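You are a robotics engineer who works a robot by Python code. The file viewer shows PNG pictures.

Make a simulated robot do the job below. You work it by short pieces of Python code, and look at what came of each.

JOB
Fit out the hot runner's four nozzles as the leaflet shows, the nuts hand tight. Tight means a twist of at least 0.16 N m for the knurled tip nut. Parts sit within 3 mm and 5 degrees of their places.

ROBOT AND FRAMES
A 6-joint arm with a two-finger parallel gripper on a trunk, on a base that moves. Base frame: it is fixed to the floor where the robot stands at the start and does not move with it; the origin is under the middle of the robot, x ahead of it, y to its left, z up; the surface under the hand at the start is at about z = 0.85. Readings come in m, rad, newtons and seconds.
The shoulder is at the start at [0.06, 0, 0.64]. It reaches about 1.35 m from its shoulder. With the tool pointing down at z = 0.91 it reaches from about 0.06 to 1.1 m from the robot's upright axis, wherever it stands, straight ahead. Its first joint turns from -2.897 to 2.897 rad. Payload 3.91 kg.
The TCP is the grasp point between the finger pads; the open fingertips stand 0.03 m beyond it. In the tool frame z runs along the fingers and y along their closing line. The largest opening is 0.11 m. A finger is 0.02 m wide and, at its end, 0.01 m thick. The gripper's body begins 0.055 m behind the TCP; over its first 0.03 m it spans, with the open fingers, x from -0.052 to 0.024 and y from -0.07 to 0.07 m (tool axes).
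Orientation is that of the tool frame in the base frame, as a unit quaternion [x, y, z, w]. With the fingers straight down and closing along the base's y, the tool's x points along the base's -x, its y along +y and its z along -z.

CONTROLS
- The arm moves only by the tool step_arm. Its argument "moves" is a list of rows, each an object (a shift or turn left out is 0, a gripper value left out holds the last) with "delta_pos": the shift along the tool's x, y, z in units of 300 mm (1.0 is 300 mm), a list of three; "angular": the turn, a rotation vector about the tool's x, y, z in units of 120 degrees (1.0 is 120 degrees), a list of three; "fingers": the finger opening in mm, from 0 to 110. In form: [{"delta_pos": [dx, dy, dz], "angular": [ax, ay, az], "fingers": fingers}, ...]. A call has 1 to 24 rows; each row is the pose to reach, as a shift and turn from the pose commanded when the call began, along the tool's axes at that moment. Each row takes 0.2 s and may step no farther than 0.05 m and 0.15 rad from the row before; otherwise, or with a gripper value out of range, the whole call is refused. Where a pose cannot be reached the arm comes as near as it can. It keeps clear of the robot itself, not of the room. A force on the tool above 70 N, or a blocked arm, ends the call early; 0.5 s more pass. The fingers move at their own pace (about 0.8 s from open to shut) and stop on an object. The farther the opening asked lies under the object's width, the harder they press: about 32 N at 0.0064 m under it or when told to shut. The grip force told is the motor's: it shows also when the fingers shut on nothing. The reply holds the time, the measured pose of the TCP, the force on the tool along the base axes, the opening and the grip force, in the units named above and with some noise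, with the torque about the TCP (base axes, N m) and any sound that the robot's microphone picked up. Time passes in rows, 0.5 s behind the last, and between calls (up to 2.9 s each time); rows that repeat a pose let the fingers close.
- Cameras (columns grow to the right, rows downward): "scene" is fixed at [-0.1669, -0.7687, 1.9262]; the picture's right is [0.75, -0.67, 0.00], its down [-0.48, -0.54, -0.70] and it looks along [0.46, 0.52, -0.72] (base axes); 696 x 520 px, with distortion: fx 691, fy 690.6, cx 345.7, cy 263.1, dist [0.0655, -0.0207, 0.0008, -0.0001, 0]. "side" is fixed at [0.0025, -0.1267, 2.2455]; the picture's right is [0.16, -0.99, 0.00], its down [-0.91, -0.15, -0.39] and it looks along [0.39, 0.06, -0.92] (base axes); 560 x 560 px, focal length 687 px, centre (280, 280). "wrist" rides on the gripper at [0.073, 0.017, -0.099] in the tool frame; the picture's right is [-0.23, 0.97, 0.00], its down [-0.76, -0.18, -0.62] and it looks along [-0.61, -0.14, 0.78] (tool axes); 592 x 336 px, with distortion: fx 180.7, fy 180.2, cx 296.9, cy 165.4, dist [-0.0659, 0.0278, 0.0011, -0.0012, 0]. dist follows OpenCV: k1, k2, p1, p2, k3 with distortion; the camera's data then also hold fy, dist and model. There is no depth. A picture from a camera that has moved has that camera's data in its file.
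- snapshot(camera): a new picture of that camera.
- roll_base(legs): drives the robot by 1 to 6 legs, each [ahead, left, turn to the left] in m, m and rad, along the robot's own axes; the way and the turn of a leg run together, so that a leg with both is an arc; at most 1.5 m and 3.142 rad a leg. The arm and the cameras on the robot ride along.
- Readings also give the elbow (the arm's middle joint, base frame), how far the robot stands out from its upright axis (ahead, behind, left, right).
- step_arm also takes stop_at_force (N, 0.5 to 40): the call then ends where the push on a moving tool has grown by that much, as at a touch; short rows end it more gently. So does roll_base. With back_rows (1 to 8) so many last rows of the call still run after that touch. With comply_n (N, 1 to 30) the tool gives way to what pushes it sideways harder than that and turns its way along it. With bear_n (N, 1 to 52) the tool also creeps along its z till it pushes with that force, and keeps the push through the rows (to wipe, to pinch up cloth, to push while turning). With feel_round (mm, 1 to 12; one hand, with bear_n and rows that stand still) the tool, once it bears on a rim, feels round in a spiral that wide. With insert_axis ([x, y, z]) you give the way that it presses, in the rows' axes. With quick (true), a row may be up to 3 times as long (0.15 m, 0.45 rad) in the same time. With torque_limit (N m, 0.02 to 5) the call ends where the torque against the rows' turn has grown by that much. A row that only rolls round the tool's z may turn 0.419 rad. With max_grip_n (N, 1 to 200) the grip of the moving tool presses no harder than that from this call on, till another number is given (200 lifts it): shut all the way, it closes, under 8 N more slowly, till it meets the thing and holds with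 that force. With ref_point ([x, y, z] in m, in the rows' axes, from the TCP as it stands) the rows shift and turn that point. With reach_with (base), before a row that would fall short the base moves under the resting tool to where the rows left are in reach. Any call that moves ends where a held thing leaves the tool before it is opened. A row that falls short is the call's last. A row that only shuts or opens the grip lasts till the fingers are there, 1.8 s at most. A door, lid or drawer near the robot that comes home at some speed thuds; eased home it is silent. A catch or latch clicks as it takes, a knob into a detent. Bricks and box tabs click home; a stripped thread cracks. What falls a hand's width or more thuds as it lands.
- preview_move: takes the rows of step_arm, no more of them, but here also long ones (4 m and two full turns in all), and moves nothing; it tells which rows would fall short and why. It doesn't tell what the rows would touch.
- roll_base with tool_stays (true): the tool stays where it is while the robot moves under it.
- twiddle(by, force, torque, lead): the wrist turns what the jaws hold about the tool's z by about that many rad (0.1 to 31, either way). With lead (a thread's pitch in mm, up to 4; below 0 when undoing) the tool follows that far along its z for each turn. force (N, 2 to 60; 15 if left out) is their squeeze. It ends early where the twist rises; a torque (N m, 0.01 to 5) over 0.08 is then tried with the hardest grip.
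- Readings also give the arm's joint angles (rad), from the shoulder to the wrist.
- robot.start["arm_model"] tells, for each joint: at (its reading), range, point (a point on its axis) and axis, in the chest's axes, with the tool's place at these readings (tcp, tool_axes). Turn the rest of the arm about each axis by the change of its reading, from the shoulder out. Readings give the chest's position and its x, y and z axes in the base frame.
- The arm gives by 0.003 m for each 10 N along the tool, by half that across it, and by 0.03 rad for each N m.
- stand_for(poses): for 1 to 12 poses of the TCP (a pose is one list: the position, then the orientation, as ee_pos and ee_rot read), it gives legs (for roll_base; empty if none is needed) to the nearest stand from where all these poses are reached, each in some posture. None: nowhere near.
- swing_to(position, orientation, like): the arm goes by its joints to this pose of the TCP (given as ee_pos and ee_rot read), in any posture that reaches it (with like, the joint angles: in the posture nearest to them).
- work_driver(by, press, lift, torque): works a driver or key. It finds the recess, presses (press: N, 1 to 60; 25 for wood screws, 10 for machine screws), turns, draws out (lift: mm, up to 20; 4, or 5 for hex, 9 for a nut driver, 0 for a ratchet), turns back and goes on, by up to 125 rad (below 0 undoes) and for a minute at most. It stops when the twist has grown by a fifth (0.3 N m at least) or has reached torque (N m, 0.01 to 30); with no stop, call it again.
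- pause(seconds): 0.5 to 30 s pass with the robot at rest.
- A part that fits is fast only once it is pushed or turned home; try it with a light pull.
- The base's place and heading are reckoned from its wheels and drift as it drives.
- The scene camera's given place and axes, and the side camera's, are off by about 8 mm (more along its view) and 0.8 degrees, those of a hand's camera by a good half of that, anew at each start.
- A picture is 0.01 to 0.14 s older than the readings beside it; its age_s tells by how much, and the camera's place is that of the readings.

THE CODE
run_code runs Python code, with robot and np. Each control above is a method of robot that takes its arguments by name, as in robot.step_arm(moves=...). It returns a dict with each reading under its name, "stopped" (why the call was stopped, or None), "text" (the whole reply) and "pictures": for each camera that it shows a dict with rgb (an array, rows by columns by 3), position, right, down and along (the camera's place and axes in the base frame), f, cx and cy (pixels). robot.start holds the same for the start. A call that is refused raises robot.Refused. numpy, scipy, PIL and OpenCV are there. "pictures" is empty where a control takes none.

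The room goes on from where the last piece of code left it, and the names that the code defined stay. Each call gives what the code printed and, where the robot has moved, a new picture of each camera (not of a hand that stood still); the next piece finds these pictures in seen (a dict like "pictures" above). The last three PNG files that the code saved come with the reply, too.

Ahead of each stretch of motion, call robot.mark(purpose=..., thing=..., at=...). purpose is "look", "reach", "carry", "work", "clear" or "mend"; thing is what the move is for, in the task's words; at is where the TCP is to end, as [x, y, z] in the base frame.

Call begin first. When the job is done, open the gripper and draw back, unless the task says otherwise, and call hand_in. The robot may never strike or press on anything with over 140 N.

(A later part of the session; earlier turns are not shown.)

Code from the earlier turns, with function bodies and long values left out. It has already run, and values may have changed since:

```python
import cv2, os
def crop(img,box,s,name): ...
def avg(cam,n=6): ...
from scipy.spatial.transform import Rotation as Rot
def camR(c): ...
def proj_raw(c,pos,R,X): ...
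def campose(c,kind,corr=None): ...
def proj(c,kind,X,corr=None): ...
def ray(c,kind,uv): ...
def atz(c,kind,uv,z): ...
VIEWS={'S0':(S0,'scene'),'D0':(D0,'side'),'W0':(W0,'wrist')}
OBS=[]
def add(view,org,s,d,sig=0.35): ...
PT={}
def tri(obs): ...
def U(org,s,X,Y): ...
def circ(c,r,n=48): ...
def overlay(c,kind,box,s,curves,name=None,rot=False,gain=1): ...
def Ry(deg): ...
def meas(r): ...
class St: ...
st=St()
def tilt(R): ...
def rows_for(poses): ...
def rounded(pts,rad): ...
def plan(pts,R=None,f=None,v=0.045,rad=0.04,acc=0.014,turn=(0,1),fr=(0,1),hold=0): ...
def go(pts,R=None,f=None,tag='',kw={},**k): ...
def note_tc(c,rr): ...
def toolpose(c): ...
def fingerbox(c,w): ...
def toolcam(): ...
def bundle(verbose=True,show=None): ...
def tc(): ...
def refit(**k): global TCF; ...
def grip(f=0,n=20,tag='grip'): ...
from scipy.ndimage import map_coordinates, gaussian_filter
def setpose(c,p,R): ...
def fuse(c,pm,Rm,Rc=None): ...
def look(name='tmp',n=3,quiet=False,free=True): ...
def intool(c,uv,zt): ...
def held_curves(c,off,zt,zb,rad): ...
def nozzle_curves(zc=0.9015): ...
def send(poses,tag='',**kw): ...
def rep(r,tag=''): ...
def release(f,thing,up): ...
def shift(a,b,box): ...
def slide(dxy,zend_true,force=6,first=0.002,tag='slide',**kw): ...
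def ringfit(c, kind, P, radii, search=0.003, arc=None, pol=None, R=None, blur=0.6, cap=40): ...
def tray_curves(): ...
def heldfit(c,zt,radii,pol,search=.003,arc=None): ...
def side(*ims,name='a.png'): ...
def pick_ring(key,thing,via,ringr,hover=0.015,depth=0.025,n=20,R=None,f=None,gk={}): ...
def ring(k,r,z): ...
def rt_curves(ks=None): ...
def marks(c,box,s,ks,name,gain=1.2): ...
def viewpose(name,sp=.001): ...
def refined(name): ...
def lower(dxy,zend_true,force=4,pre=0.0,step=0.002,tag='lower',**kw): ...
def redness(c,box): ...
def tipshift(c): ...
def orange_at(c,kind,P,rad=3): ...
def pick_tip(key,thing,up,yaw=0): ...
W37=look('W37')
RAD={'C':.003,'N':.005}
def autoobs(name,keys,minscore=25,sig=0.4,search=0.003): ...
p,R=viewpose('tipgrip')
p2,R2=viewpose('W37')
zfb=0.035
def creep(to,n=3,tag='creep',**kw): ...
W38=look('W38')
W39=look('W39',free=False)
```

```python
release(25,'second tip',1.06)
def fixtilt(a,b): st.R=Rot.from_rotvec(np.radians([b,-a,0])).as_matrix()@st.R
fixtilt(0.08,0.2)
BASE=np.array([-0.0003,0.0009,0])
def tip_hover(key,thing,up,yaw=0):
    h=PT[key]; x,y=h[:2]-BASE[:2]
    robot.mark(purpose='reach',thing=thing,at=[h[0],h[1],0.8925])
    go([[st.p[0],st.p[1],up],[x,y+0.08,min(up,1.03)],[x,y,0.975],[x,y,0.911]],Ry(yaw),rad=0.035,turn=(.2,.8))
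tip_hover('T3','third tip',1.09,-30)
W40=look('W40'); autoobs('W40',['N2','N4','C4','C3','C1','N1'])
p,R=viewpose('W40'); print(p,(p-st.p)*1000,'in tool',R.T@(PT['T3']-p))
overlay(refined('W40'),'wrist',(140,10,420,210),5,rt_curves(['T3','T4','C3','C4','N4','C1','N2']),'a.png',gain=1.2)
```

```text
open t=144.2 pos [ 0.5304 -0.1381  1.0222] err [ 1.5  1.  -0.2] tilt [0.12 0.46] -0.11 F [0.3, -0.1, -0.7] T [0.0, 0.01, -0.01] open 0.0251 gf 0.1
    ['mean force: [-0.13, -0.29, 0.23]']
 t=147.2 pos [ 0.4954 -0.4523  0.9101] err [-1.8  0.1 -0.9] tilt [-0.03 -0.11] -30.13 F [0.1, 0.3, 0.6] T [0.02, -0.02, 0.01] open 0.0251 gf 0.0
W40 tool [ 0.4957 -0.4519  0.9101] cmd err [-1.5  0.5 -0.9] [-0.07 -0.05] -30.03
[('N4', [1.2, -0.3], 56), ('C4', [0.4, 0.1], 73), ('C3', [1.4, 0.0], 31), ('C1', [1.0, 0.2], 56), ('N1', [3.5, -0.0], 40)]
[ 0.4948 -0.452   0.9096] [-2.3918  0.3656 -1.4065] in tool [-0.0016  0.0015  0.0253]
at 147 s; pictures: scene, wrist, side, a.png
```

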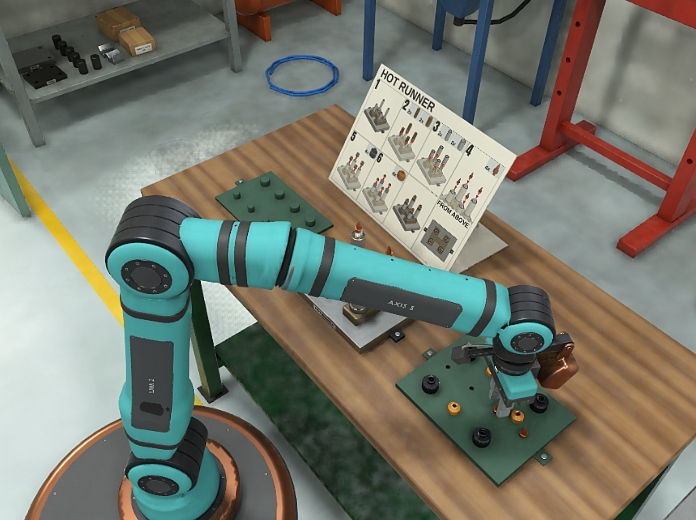

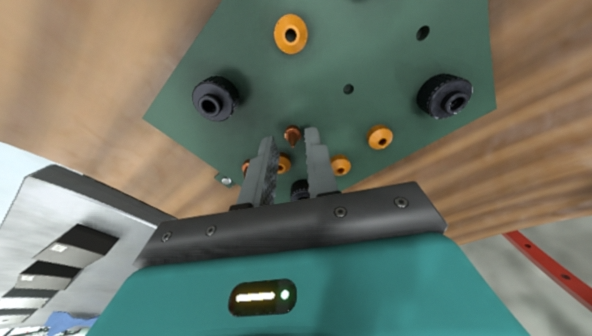

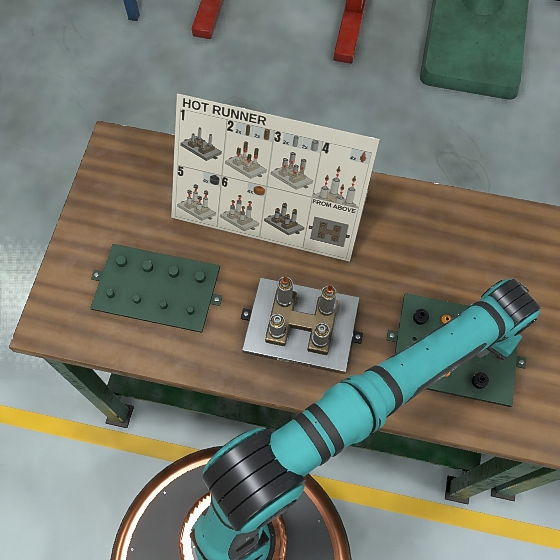

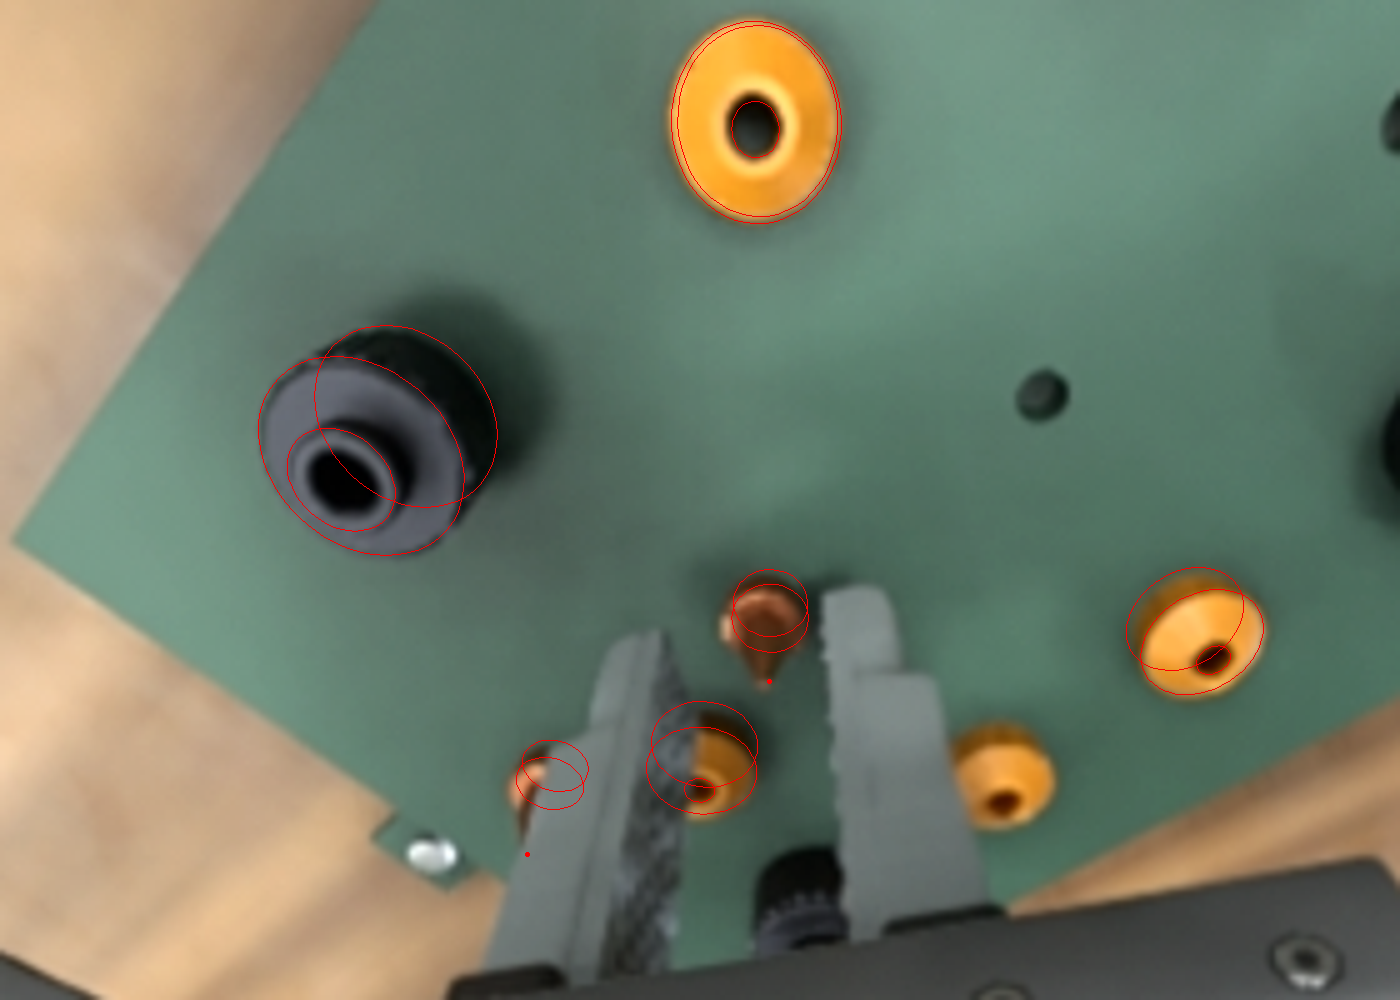

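```python
add('W40',(140,10),5,dict(T3=(764,685),C2=(1003,802),bRR=(432,855),Rnr=(12,542)),0.4)
def tip_grip(key,name,dxy,keys):
    st.err=np.array([0,0,st.err[2]*0.7])
    lower(dxy,0.8935,force=3,pre=0.004,step=0.004)
    r=grip(0,22); c=look(name,free=False); assert 0.012<r['opening']<0.015
    autoobs(name,keys); p,R=viewpose(name); print('visual',p,(p-st.p)*1000,'in tool',R.T@(PT[key]-p))
    return p[2],c,R.T@(PT[key]-p)
z,cg,o=tip_grip('T3','W41',[0.001,0.0],['N4','C4','C3','C1'])
zfb=z-0.858; n=PT['NL']
robot.mark(purpose='carry',thing='third tip',at=[n[0],n[1],n[2]+zfb])
q=n+np.array([0,0.0006,zfb+0.015])-BASE
r=go([[st.p[0],st.p[1],0.98],[0.455,-0.26,1.03],[q[0]-0.002,q[1]-0.035,1.033],q],Ry(0),rad=0.05,acc=0.011,turn=(.15,.7),hold=1)
W42=look('W42'); autoobs('W42',['NR','NL'],15); print(viewpose('W42')[0],st.p)
side(overlay(W42,'wrist',(160,40,370,230),6,nozzle_curves(),gain=1.1),overlay(cg,'wrist',(270,115,312,175),6,[],gain=1.3))
```

```text
lower t=148.7 pos [ 0.498  -0.4511  0.8925] err [-0.2  1.3 -1.6] tilt [-0.11  0.03] -30.13 F [-0.2, 0.8, 1.3] T [0.01, -0.01, 0.01] open 0.0251 gf 0.0
grip t=149.7 pos [ 0.497  -0.4511  0.8935] err [-1.2  1.3 -0.6] tilt [-0.11  0.03] -30.13 F [0.2, 0.7, 1.2] T [0.01, 0.02, 0.02] open 0.0134 gf 21.1
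    ['mean force: [-0.32, 0.08, 0.44]']
W41 tool [ 0.497  -0.4516  0.8937] cmd err [-1.2  0.8 -0.4] [-0.14 -0.01] -30.08
[('N4', [1.0, -1.2], 60), ('C4', [0.4, -0.7], 72), ('C3', [-0.3, 0.3], 13), ('C1', [1.1, -0.7], 61)]
visual [ 0.4963 -0.451   0.8933] [-1.8422  1.4219 -0.8177] in tool [-0.0007 -0.0002  0.009 ]
 t=153.8 pos [ 0.4666 -0.0424  1.014 ] err [1.8 2.3 0.4] tilt [ 0.   -0.23] -0.0 F [0.5, -0.6, 0.3] T [-0.03, -0.03, 0.0] open 0.0134 gf 21.7
W42 tool [ 0.466  -0.0429  1.0137] cmd err [1.3 1.8 0. ] [-0.01 -0.19] -0.01
[('NR', [0.5, 0.7], 46), ('NL', [0.0, 0.1], 27)]
[ 0.4655 -0.0431  1.0142] [ 0.4648 -0.0447  1.0136]
at 154 s; pictures: scene, wrist, side, a.png
```

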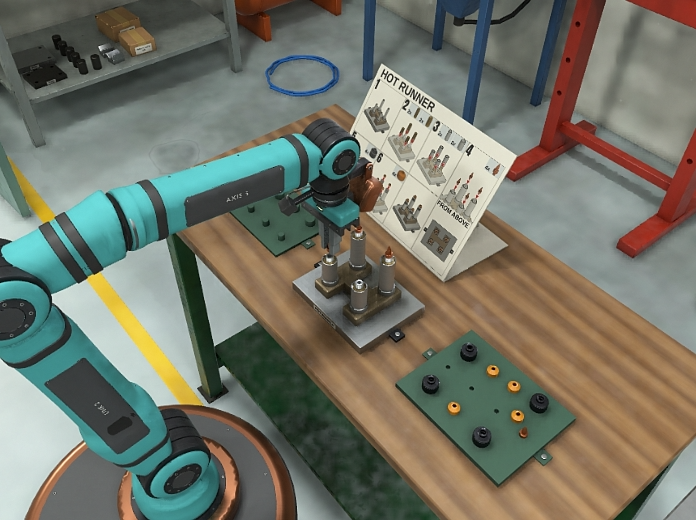

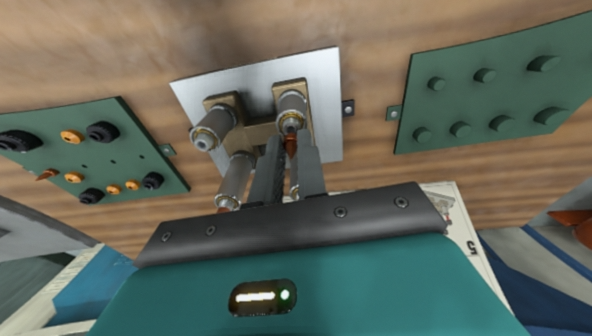

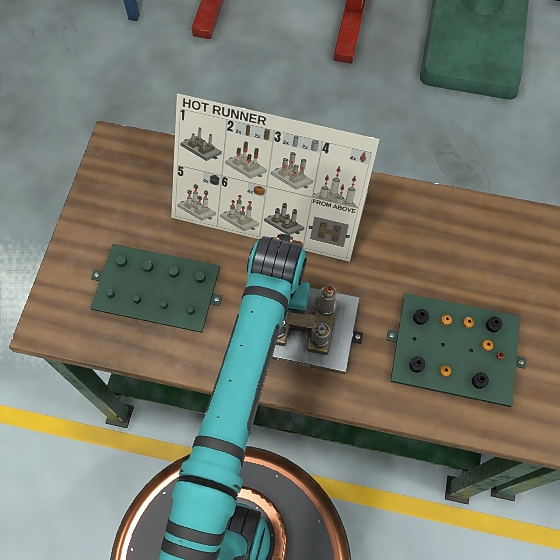

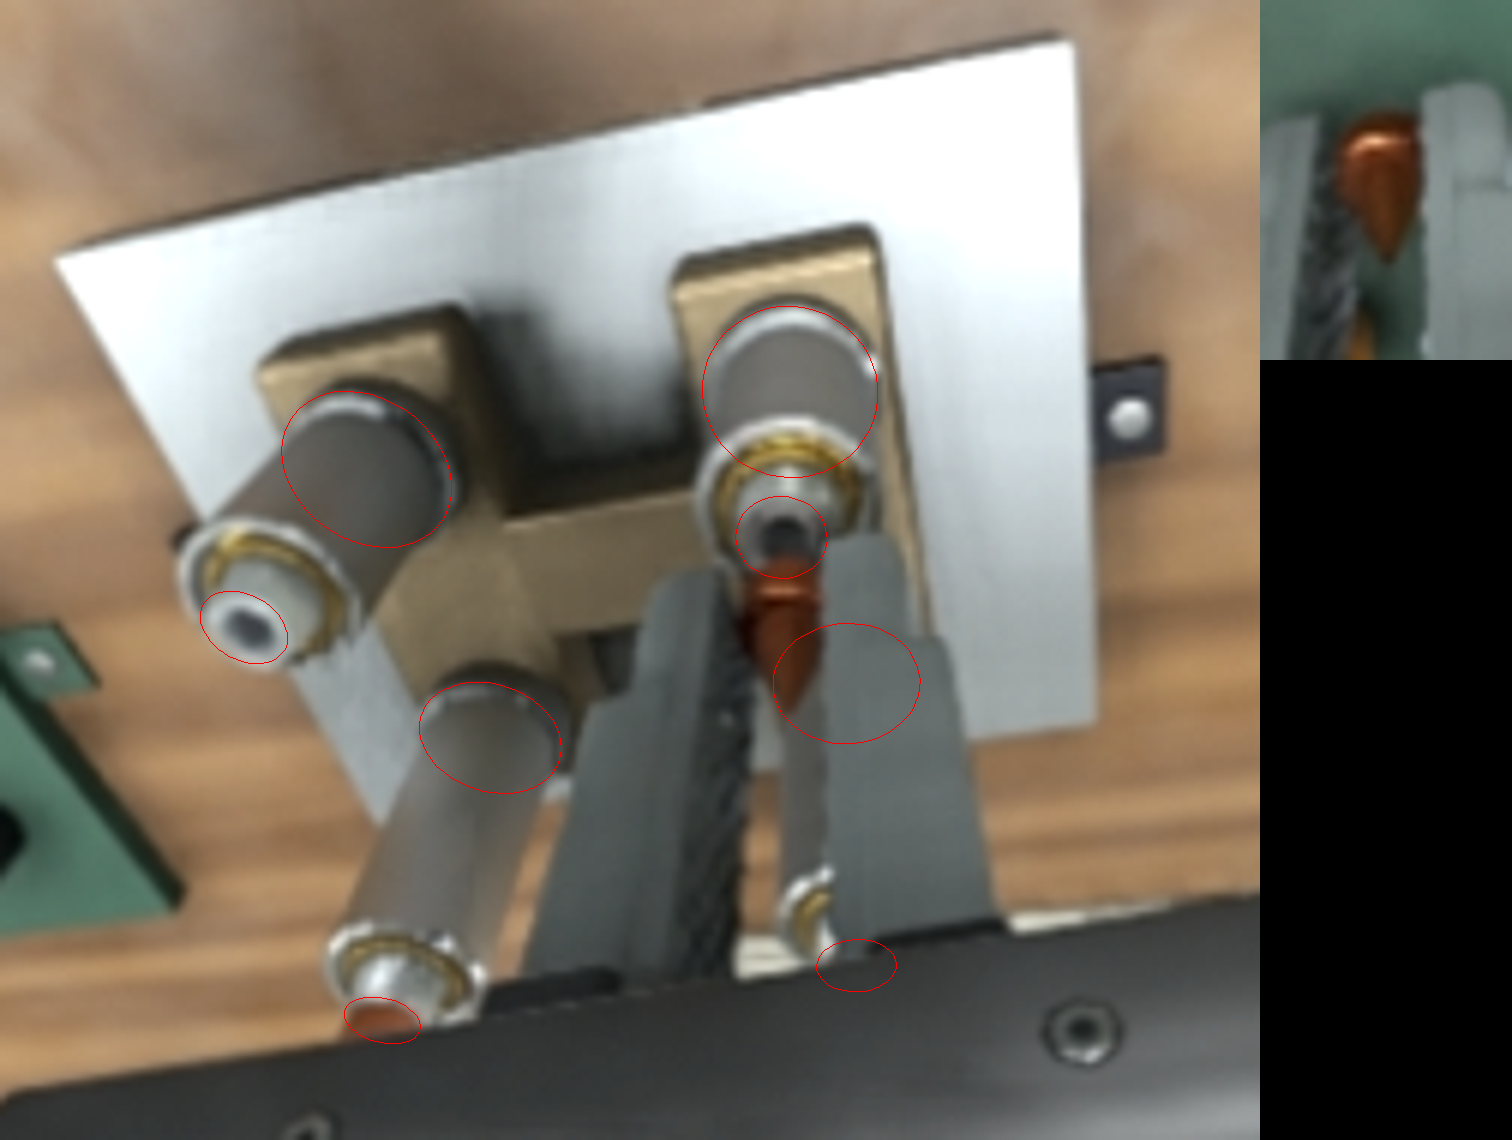

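```python
def seat_tip(noz,eff,first_cmd,keys,name,box):
    n=PT[noz]; want=n[:2]+np.array([eff[0],-eff[1]])
    gap=st.tp[2]-zfb-n[2]-0.008
    creep([first_cmd[0],first_cmd[1],st.p[2]-(gap-0.003)])
    c=look(name); autoobs(name,keys,20); p,R=viewpose(name); d=want-p[:2]; print('visual',p,'d',d*1000)
    assert np.abs(d).max()<0.0025
    st.err=p-st.p
    lower(d*0.85,n[2]+zfb-0.003,pre=0.0,force=7)
    c2=look(name+'b',free=False); print('expected',n[2]+zfb); autoobs(name+'b',keys[:1],20); print(viewpose(name+'b')[0])
    side(overlay(c,'wrist',box,4,nozzle_curves(),gain=1.1),overlay(c2,'wrist',box,4,nozzle_curves(),gain=1.1))
seat_tip('NL',(-.0008,-.0005),(0.4633,-0.0448),['NR'],'W43',(170,70,340,190))
```

```text
creep t=154.7 pos [ 0.4655 -0.044   1.0102] err [2.2 0.8 0.6] tilt [ 0.   -0.23] -0.0 F [0.1, -0.7, -0.4] T [-0.01, -0.01, -0.02] open 0.0134 gf 21.6
W43 tool [ 0.4654 -0.0448  1.0105] cmd err [ 2.1 -0.   0.9] [-0.04 -0.15] 0.02
[('NR', [0.7, -0.7], 55)]
visual [ 0.465  -0.0445  1.0101] d [-1.3446  0.6371]
lower t=157.4 pos [ 0.4639 -0.0442  0.9995] err [1.7 0.1 4.3] tilt [ 0.11 -0.23] -0.0 F [3.2, 0.0, 0.4] T [-0.02, -0.09, 0.0] open 0.0134 gf 20.8
    ["stopped in row 10: the force on the tool changed by as much as was asked; the commanded pose now lies on the row's line, as far along as the tool got"]
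W43b tool [ 0.4635 -0.0439  0.9992] cmd err [ 1.4  0.3 -0.3] [ 0.13 -0.26] -0.0
expected 0.9986460270227836
[('NR', [1.4, -0.9], 57)]
[ 0.4626 -0.0437  0.9985]
at 157 s; pictures: scene, wrist, side, a.png
```

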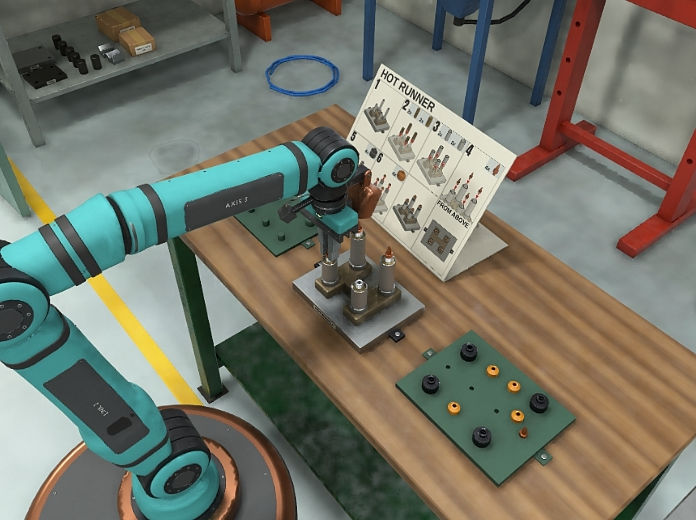

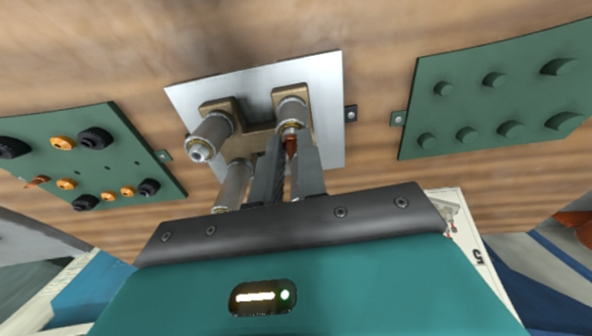

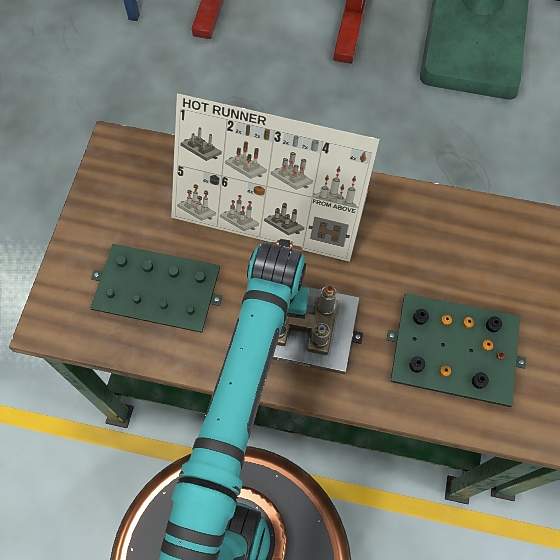

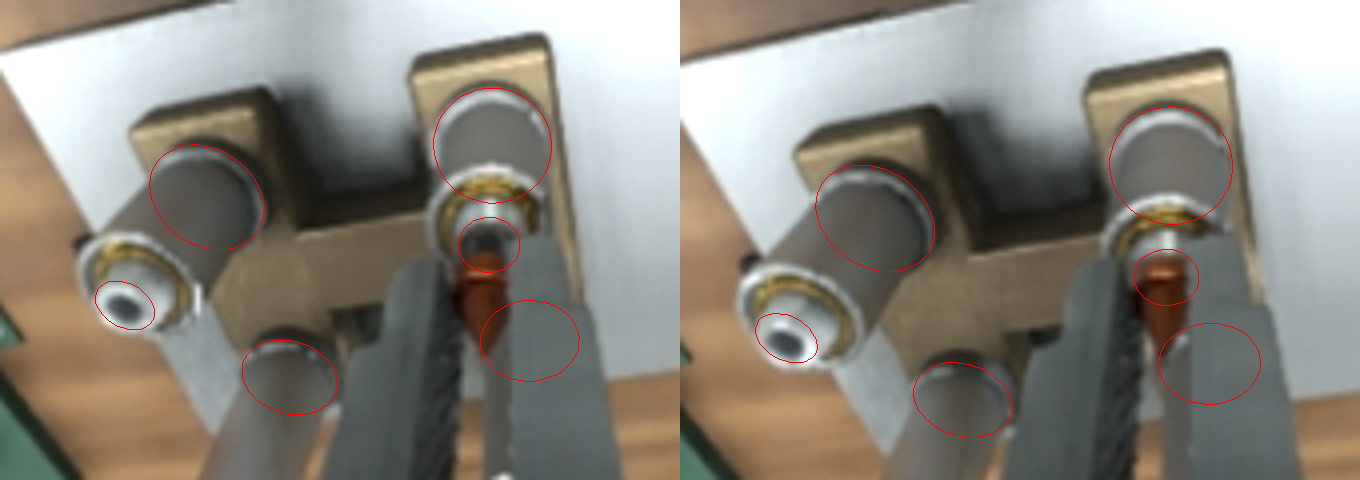

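```python
release(25,'third tip',1.04)
fixtilt(0.0,-0.15)
BASE=np.array([-0.0012,0.0009,0])
tip_hover('T4','last tip',1.06,28)
W44=look('W44'); autoobs('W44',['N2','N4','C4','C1','N1','N3'])
p,R=viewpose('W44'); print(p,(p-st.p)*1000,'in tool',R.T@(PT['T4']-p))
overlay(refined('W44'),'wrist',(220,40,560,240),4.5,rt_curves(['T4','C3','C4','N4','C1','C2','N1','N3','N2']),'a.png',gain=1.2)
```

```text
open t=157.9 pos [ 0.463  -0.0436  0.9986] err [ 0.8  0.7 -0.9] tilt [ 0.11 -0.23] -0.0 F [-0.5, 0.2, 0.8] T [-0.04, 0.04, -0.01] open 0.025 gf 0.2
    ['mean force: [1.05, -0.07, 0.18]']
 t=161.9 pos [ 0.4962 -0.5101  0.9081] err [ 2.1  2.6 -2.9] tilt [0. 0.] 27.88 F [0.7, -0.4, 0.0] T [0.02, -0.03, 0.02] open 0.025 gf 0.0
W44 tool [ 0.4955 -0.5106  0.908 ] cmd err [ 1.4  2.1 -3. ] [-0.   -0.03] 27.97
[('N2', [2.6, 2.0], 33), ('N4', [2.5, 1.9], 32), ('C4', [1.9, 1.8], 64), ('C1', [2.8, 1.9], 1), ('N3', [-2.3, -3.3], 6)]
[ 0.4931 -0.5123  0.9078] [-0.9266  0.3906 -3.1736] in tool [-0.      0.0006  0.0235]
at 162 s; pictures: scene, wrist, side, a.png
```

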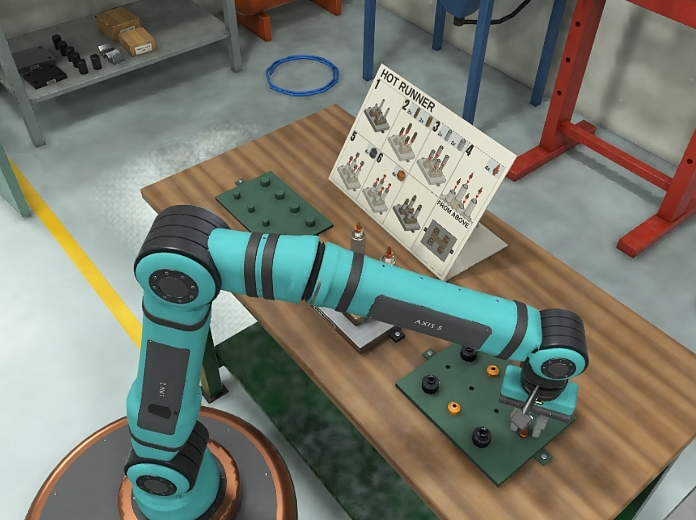

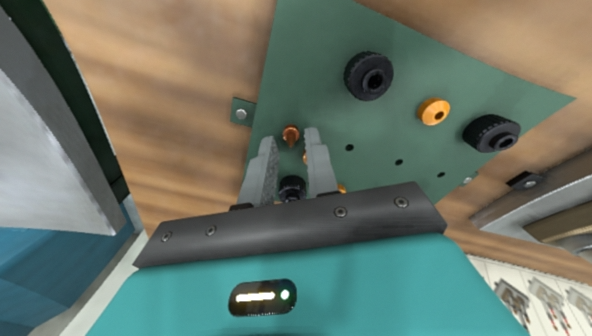

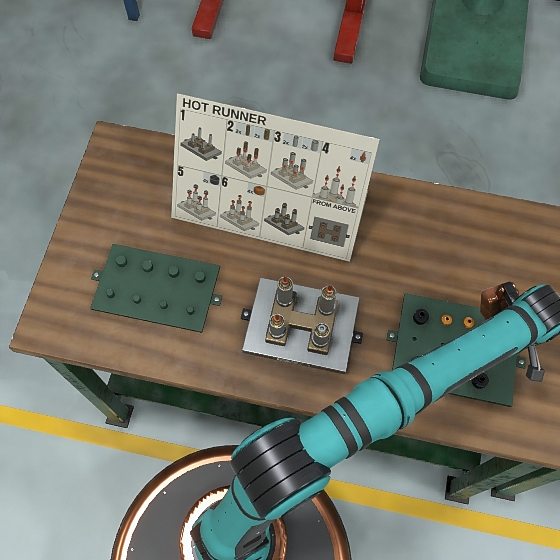

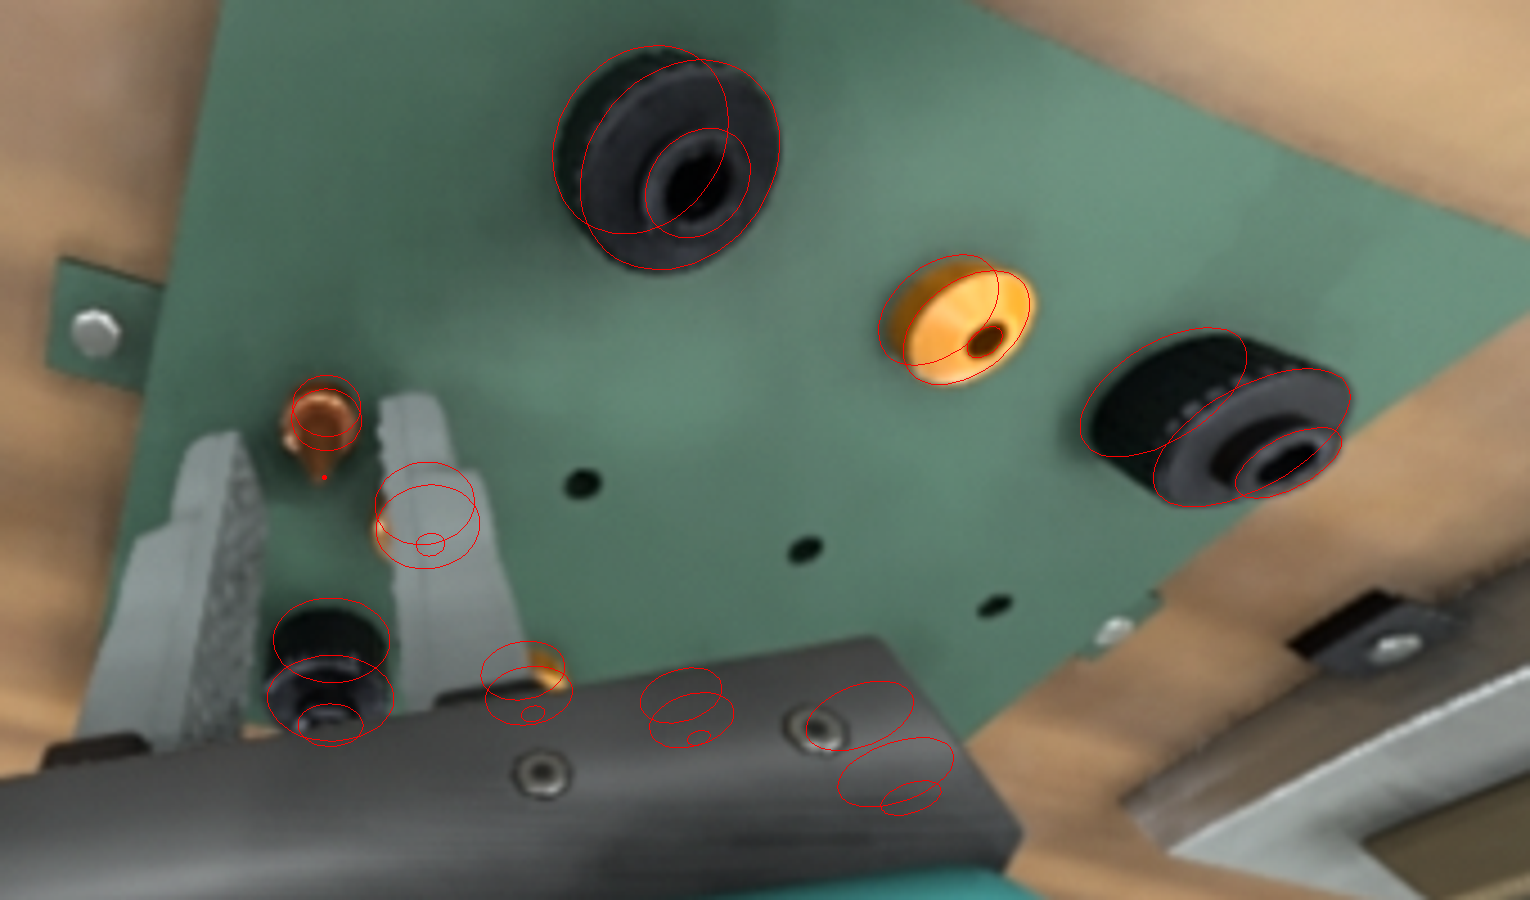

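```python
add('W44',(220,40),4.5,dict(T4=(321,480),bRR=(96,333),bMR=(1396,648)),0.4)
st.err[2]=-0.003
z,cg,o=tip_grip('T4','W45',[0.0006,0.0002],['N4','C4','N2'])
zfb=z-0.858; n=PT['NR']
robot.mark(purpose='carry',thing='last tip',at=[n[0],n[1],n[2]+zfb])
BASE=np.array([0.0004,0.0008,-0.001])
q=n+np.array([-0.0005,0.0005,zfb+0.015])-BASE
r=go([[st.p[0],st.p[1],0.98],[0.46,-0.29,1.03],[q[0],q[1]-0.035,1.033],q],Ry(0),rad=0.05,acc=0.011,turn=(.15,.7),hold=1)
W46=look('W46'); autoobs('W46',['NR'],15); print(viewpose('W46')[0],st.p)
side(overlay(W46,'wrist',(220,30,440,220),5.5,nozzle_curves(),gain=1.1),overlay(cg,'wrist',(270,115,312,175),6,[],gain=1.3))
```

```text
lower t=163.8 pos [ 0.4959 -0.5126  0.8926] err [ 1.2 -0.1 -3. ] tilt [0. 0.] 27.88 F [-0.6, -0.4, -0.3] T [0.01, -0.01, 0.0] open 0.025 gf 0.1
grip t=165.0 pos [ 0.4952 -0.5115  0.8937] err [ 0.5  1.  -1.9] tilt [-0.25  0.53] 27.88 F [-3.0, 3.3, 1.7] T [0.11, 0.07, 0.03] open 0.0133 gf 21.2
    ['mean force: [-2.13, 2.57, 0.96]']
W45 tool [ 0.4946 -0.5119  0.8933] cmd err [-0.1  0.6 -2.3] [-0.25  0.44] 27.91
[('N4', [2.1, 1.4], 31), ('C4', [1.3, 1.7], 66), ('N2', [1.5, 2.5], 34)]
visual [ 0.4932 -0.5125  0.8922] [-1.4684 -0.059  -3.3717] in tool [-0.0001  0.0008  0.0079]
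 t=169.0 pos [ 0.4584 -0.1331  1.0141] err [0.1 1.7 0.6] tilt [-0.23  0.  ] -0.0 F [0.3, -0.6, 0.5] T [0.07, 0.0, -0.02] open 0.0133 gf 21.3
W46 tool [ 0.4591 -0.1331  1.0147] cmd err [0.8 1.8 1.2] [-0.13 -0.07] 0.04
[('NR', [-2.0, 1.5], 20)]
[ 0.4607 -0.1344  1.0153] [ 0.4583 -0.1348  1.0135]
at 169 s; pictures: scene, wrist, side, a.png
```

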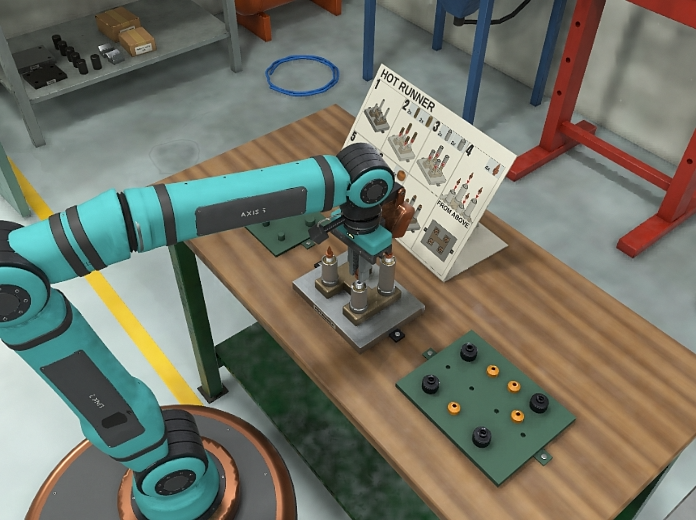

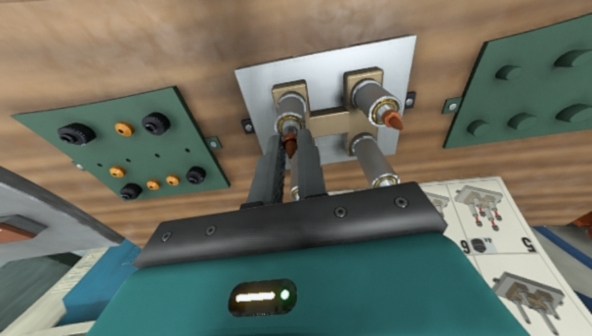

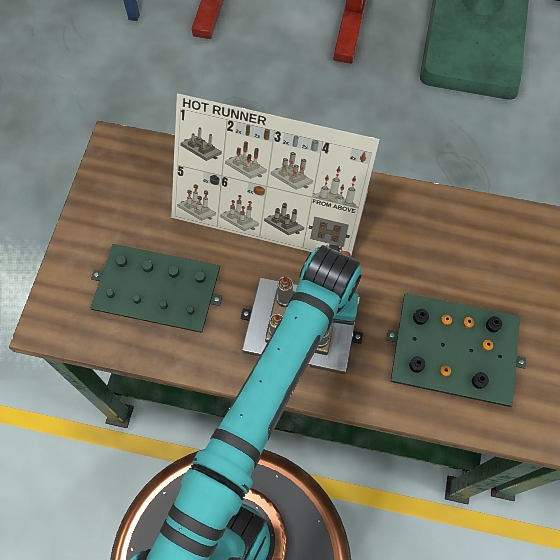

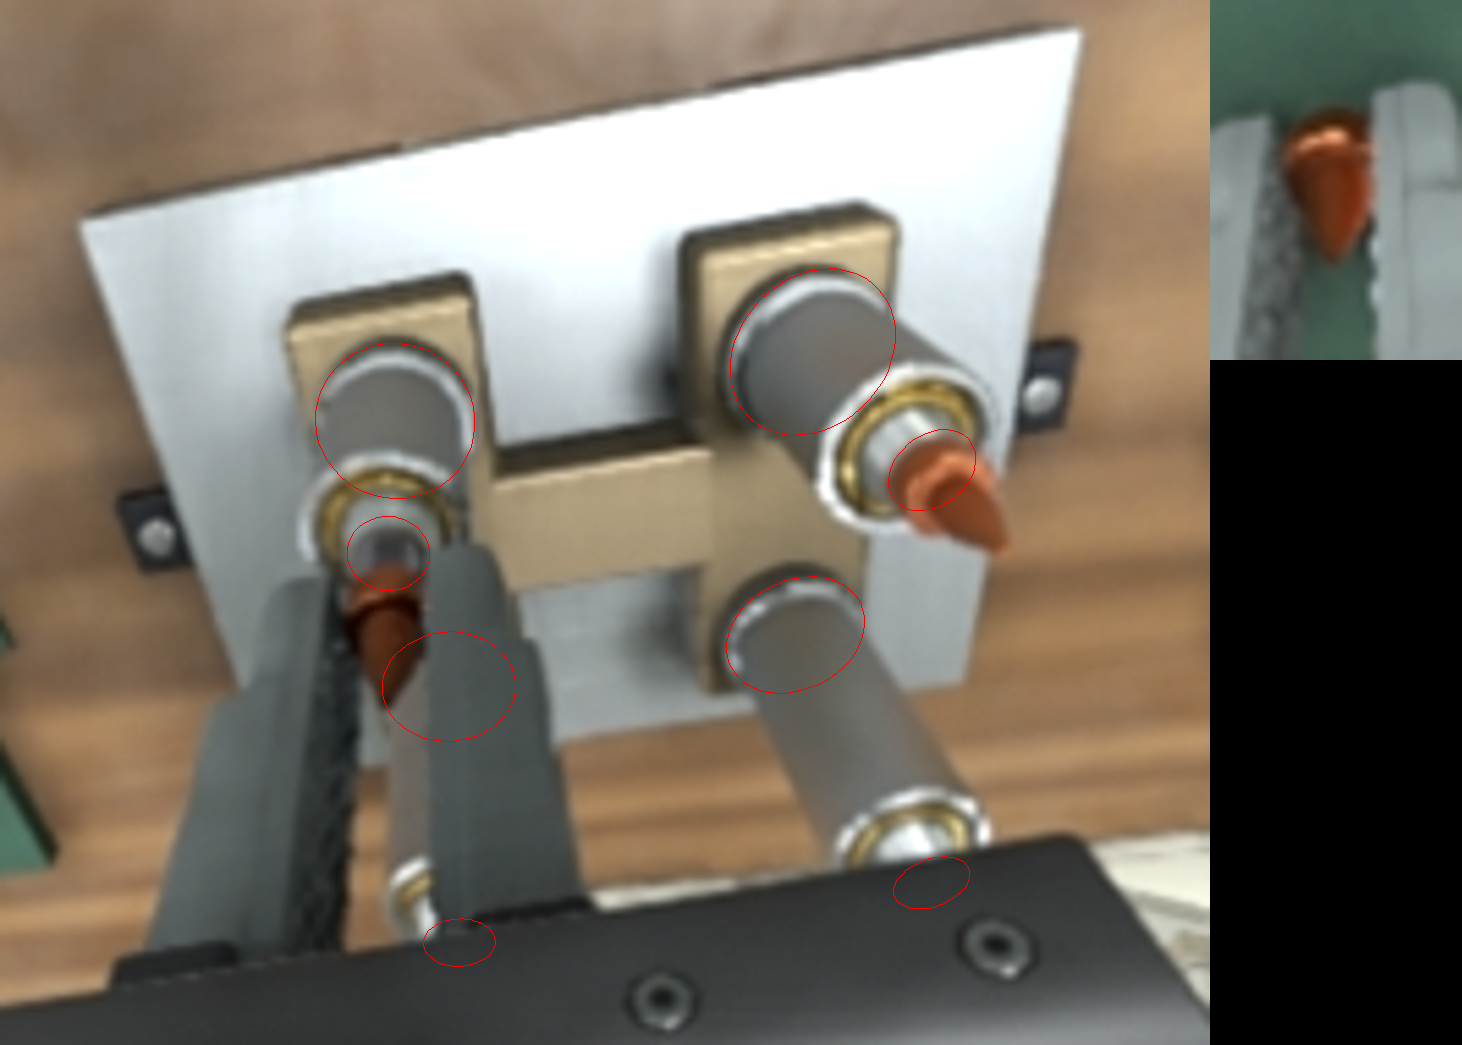

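```python
OBS[:]=[o for o in OBS if o[0]!='W46']
add('W46',(220,30),5.5,dict(NR=(392,553),Pnr=(79,222),Pnl=(1083,29),Pfl=(965,681),bML=(1040,396),bMR=(156,537)),0.3)
print(viewpose('W46')[0])
def track(src,dst,keys=None,half=7,sig=0.25,quiet=False):
    # carry the landmarks of view src over to view dst (patches warped by the predicted change of view)
    a=refined(src); b=VIEWS[dst][0]; OBS[:]=[o for o in OBS if o[0]!=dst]; out=[]
    A=a['rgb'].astype(np.float32).mean(2); B=b['rgb'].astype(np.float32).mean(2); up=4; m=4
    for o in [o for o in OBS if o[0]==src and (keys is None or o[1] in keys)]:
        P=atz(a,'wrist',o[2],PT[o[1]][2]); e=np.array([[0,0,0],[.003,0,0],[0,.003,0]])
        ua=proj(a,'wrist',P+e); ub=proj(b,'wrist',P+e)
        if not(10<ub[0,0]<582 and 10<ub[0,1]<320): continue
        J=(ua[1:]-ua[0]).T@np.linalg.inv((ub[1:]-ub[0]).T)
        g=np.arange(-half*up,half*up+1)/up; X,Y=np.meshgrid(g,g); q=np.stack([X,Y],-1)@J.T+o[2]
        T=map_coordinates(A,[q[...,1],q[...,0]],order=3,mode='nearest')
        g2=np.arange(-(half+m)*up,(half+m)*up+1)/up; X,Y=np.meshgrid(g2,g2)
        I=map_coordinates(B,[Y+ub[0,1],X+ub[0,0]],order=3,mode='nearest')
        S=cv2.matchTemplate(I,T,cv2.TM_CCOEFF_NORMED); j,i=np.unravel_index(S.argmax(),S.shape)
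        if not(0<i<S.shape[1]-1 and 0<j<S.shape[0]-1) or S.max()<0.85: out.append((o[1],'lost',round(float(S.max()),2))); continue
        di=.5*(S[j,i-1]-S[j,i+1])/(S[j,i-1]-2*S[j,i]+S[j,i+1]); dj=.5*(S[j-1,i]-S[j+1,i])/(S[j-1,i]-2*S[j,i]+S[j+1,i])
        sh=np.array([i+di,j+dj])/up-m; OBS.append((dst,o[1],ub[0]+sh,sig)); out.append((o[1],sh.round(1).tolist(),round(float(S.max()),2)))
    if not quiet: print(out)
    return viewpose(dst)
PL=['Pnr','Pnl','Pfl','Pfr','bML','bMR']
n=PT['NR']; want=n[:2]+np.array([-0.0003,0.0004])
gap=st.tp[2]-zfb-n[2]-0.008
creep([want[0]-0.0003,want[1]-0.001,st.p[2]-(gap-0.003)])
W47=look('W47'); p,R=track('W46','W47',PL); d=want-p[:2]; print('visual',p,'d',d*1000)
assert np.abs(d).max()<0.0025
st.err=p-st.p
lower(d*0.85,n[2]+zfb-0.003,pre=0.0,force=7)
W48=look('W48',free=False); print('expected',n[2]+zfb); print(track('W46','W48',PL)[0])
box=(240,70,430,190)
side(overlay(W47,'wrist',box,4,nozzle_curves(),gain=1.1),overlay(W48,'wrist',box,4,nozzle_curves(),gain=1.1))
```

```text
[ 0.4585 -0.1333  1.0149]
creep t=170.0 pos [ 0.4605 -0.1338  1.007 ] err [ 1.9  1.3 -0.2] tilt [-0.23  0.  ] -0.0 F [-0.1, 0.0, 0.0] T [-0.01, -0.02, 0.02] open 0.0133 gf 21.1
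W47 tool [ 0.4601 -0.1338  1.0067] cmd err [ 1.6  1.3 -0.6] [-0.15 -0.1 ] 0.02
[('Pnr', [0.3, -0.1], 1.0), ('Pnl', [0.2, 0.3], 1.0), ('Pfl', [-0.0, -0.0], 1.0), ('bML', [0.1, 0.2], 0.99), ('bMR', [0.1, 0.1], 0.96)]
visual [ 0.4599 -0.1339  1.0065] d [-1.0557 -0.2541]
lower t=171.6 pos [ 0.4591 -0.1342  1.0046] err [1.4 1.2 9.4] tilt [-0.11  0.11] -0.0 F [1.9, 0.9, 1.1] T [0.04, -0.11, 0.0] open 0.0133 gf 21.3
    ["stopped in row 5: the force on the tool changed by as much as was asked; the commanded pose now lies on the row's line, as far along as the tool got"]
W48 tool [ 0.4588 -0.1343  1.0048] cmd err [1.1 1.1 0.2] [-0.1  -0.01] 0.01
expected 0.9974502384681074
[('Pnr', [0.1, -0.2], 1.0), ('Pnl', [0.6, -0.0], 1.0), ('Pfl', [0.1, -0.0], 0.99), ('bML', [0.3, 0.1], 0.99), ('bMR', [-0.0, 0.1], 0.96)]
[ 0.4588 -0.1344  1.0042]
at 172 s; pictures: scene, wrist, side, a.png
```

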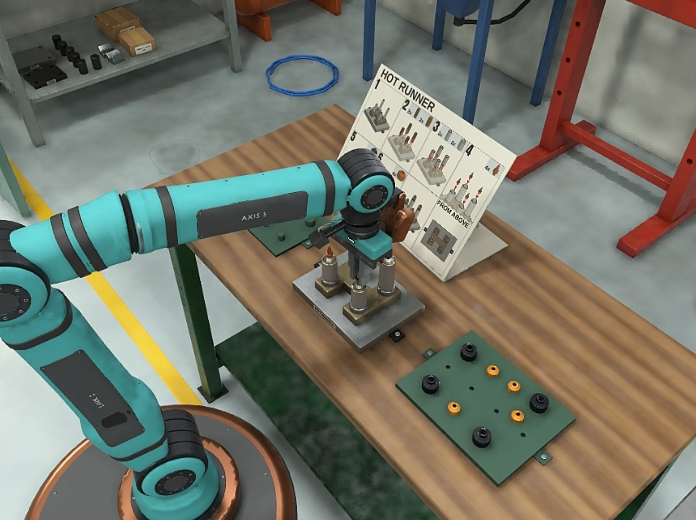

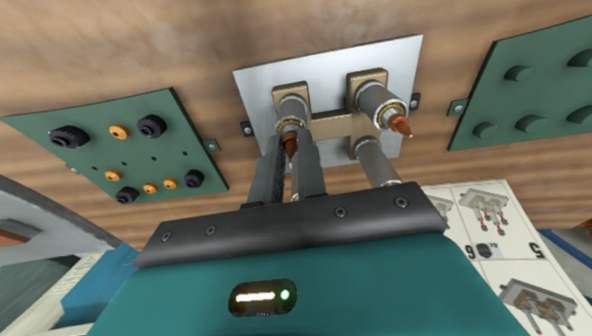

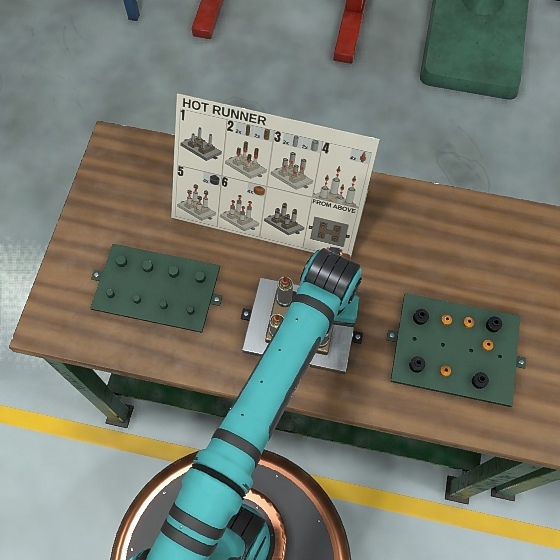

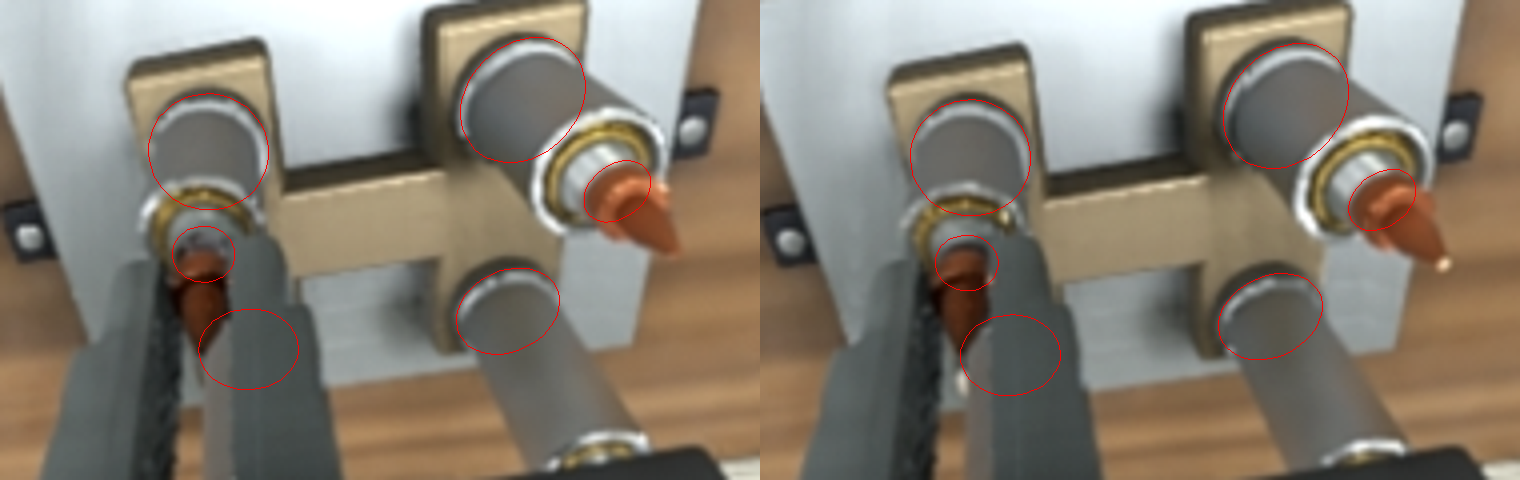

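```python
lower([0.0007,0.0004],n[2]+zfb-0.003,pre=0.0,force=7)
W48=look('W48',free=False); print('expected',n[2]+zfb); print(track('W46','W48',PL)[0])
overlay(W48,'wrist',box,4,nozzle_curves(),'a.png',gain=1.1)
```

```text
lower t=173.1 pos [ 0.46   -0.1342  1.0036] err [1.6 0.8 9.4] tilt [-0.    0.23] 0.11 F [2.0, 2.1, -1.1] T [0.05, -0.08, 0.0] open 0.0133 gf 21.9
    ["stopped in row 5: the force on the tool changed by as much as was asked; the commanded pose now lies on the row's line, as far along as the tool got"]
W48 tool [ 0.4591 -0.1337  1.0038] cmd err [0.8 1.3 0.2] [-0.02  0.17] 0.09
expected 0.9974502384681074
[('Pnr', [0.7, -0.0], 1.0), ('Pnl', [0.9, -0.1], 1.0), ('Pfl', [0.3, -0.2], 0.99), ('bML', [0.7, -0.2], 0.98), ('bMR', [0.5, 0.1], 0.94)]
[ 0.459  -0.1344  1.0035]
at 173 s; pictures: scene, wrist, side, a.png
```

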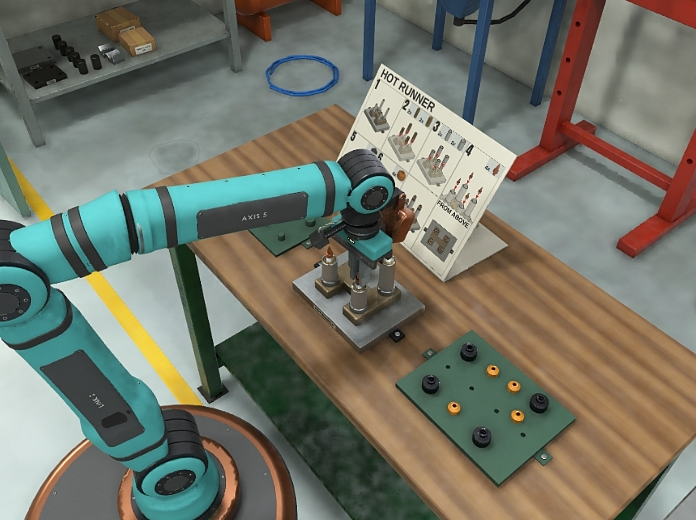

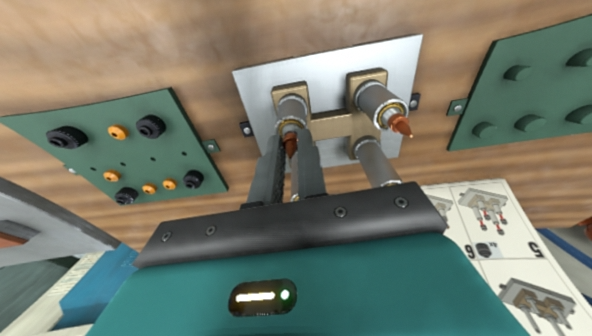

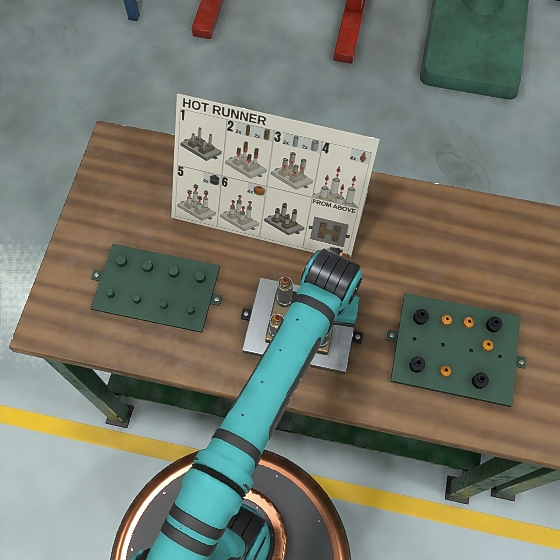

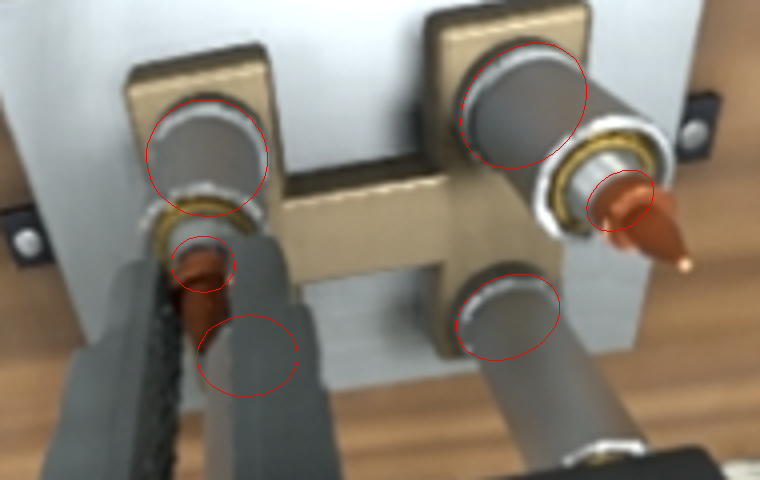

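```python
lower([0.0007,0.0008],n[2]+zfb-0.003,pre=0.0,force=8)
W48=look('W48',free=False); print('expected',n[2]+zfb); print(track('W46','W48',PL)[0])
overlay(W48,'wrist',box,4,nozzle_curves(),'a.png',gain=1.1)
```

```text
lower t=174.4 pos [ 0.4596 -0.1337  0.9978] err [0.5 0.5 3.5] tilt [-0.11 -0.  ] 0.11 F [-0.8, -1.1, 6.2] T [-0.11, 0.07, 0.0] open 0.0133 gf 21.2
W48 tool [ 0.4601 -0.1336  0.9977] cmd err [1.1 0.6 3.5] [-0.11 -0.08] 0.1
expected 0.9974502384681074
[('Pnr', [0.7, 0.6], 0.99), ('Pnl', [0.3, 0.6], 1.0), ('Pfl', [0.0, 0.0], 0.99), ('bML', [0.5, 0.2], 0.95), ('bMR', [0.4, 0.5], 0.92)]
[ 0.4594 -0.134   0.9976]
at 174 s; pictures: scene, wrist, side, a.png
```

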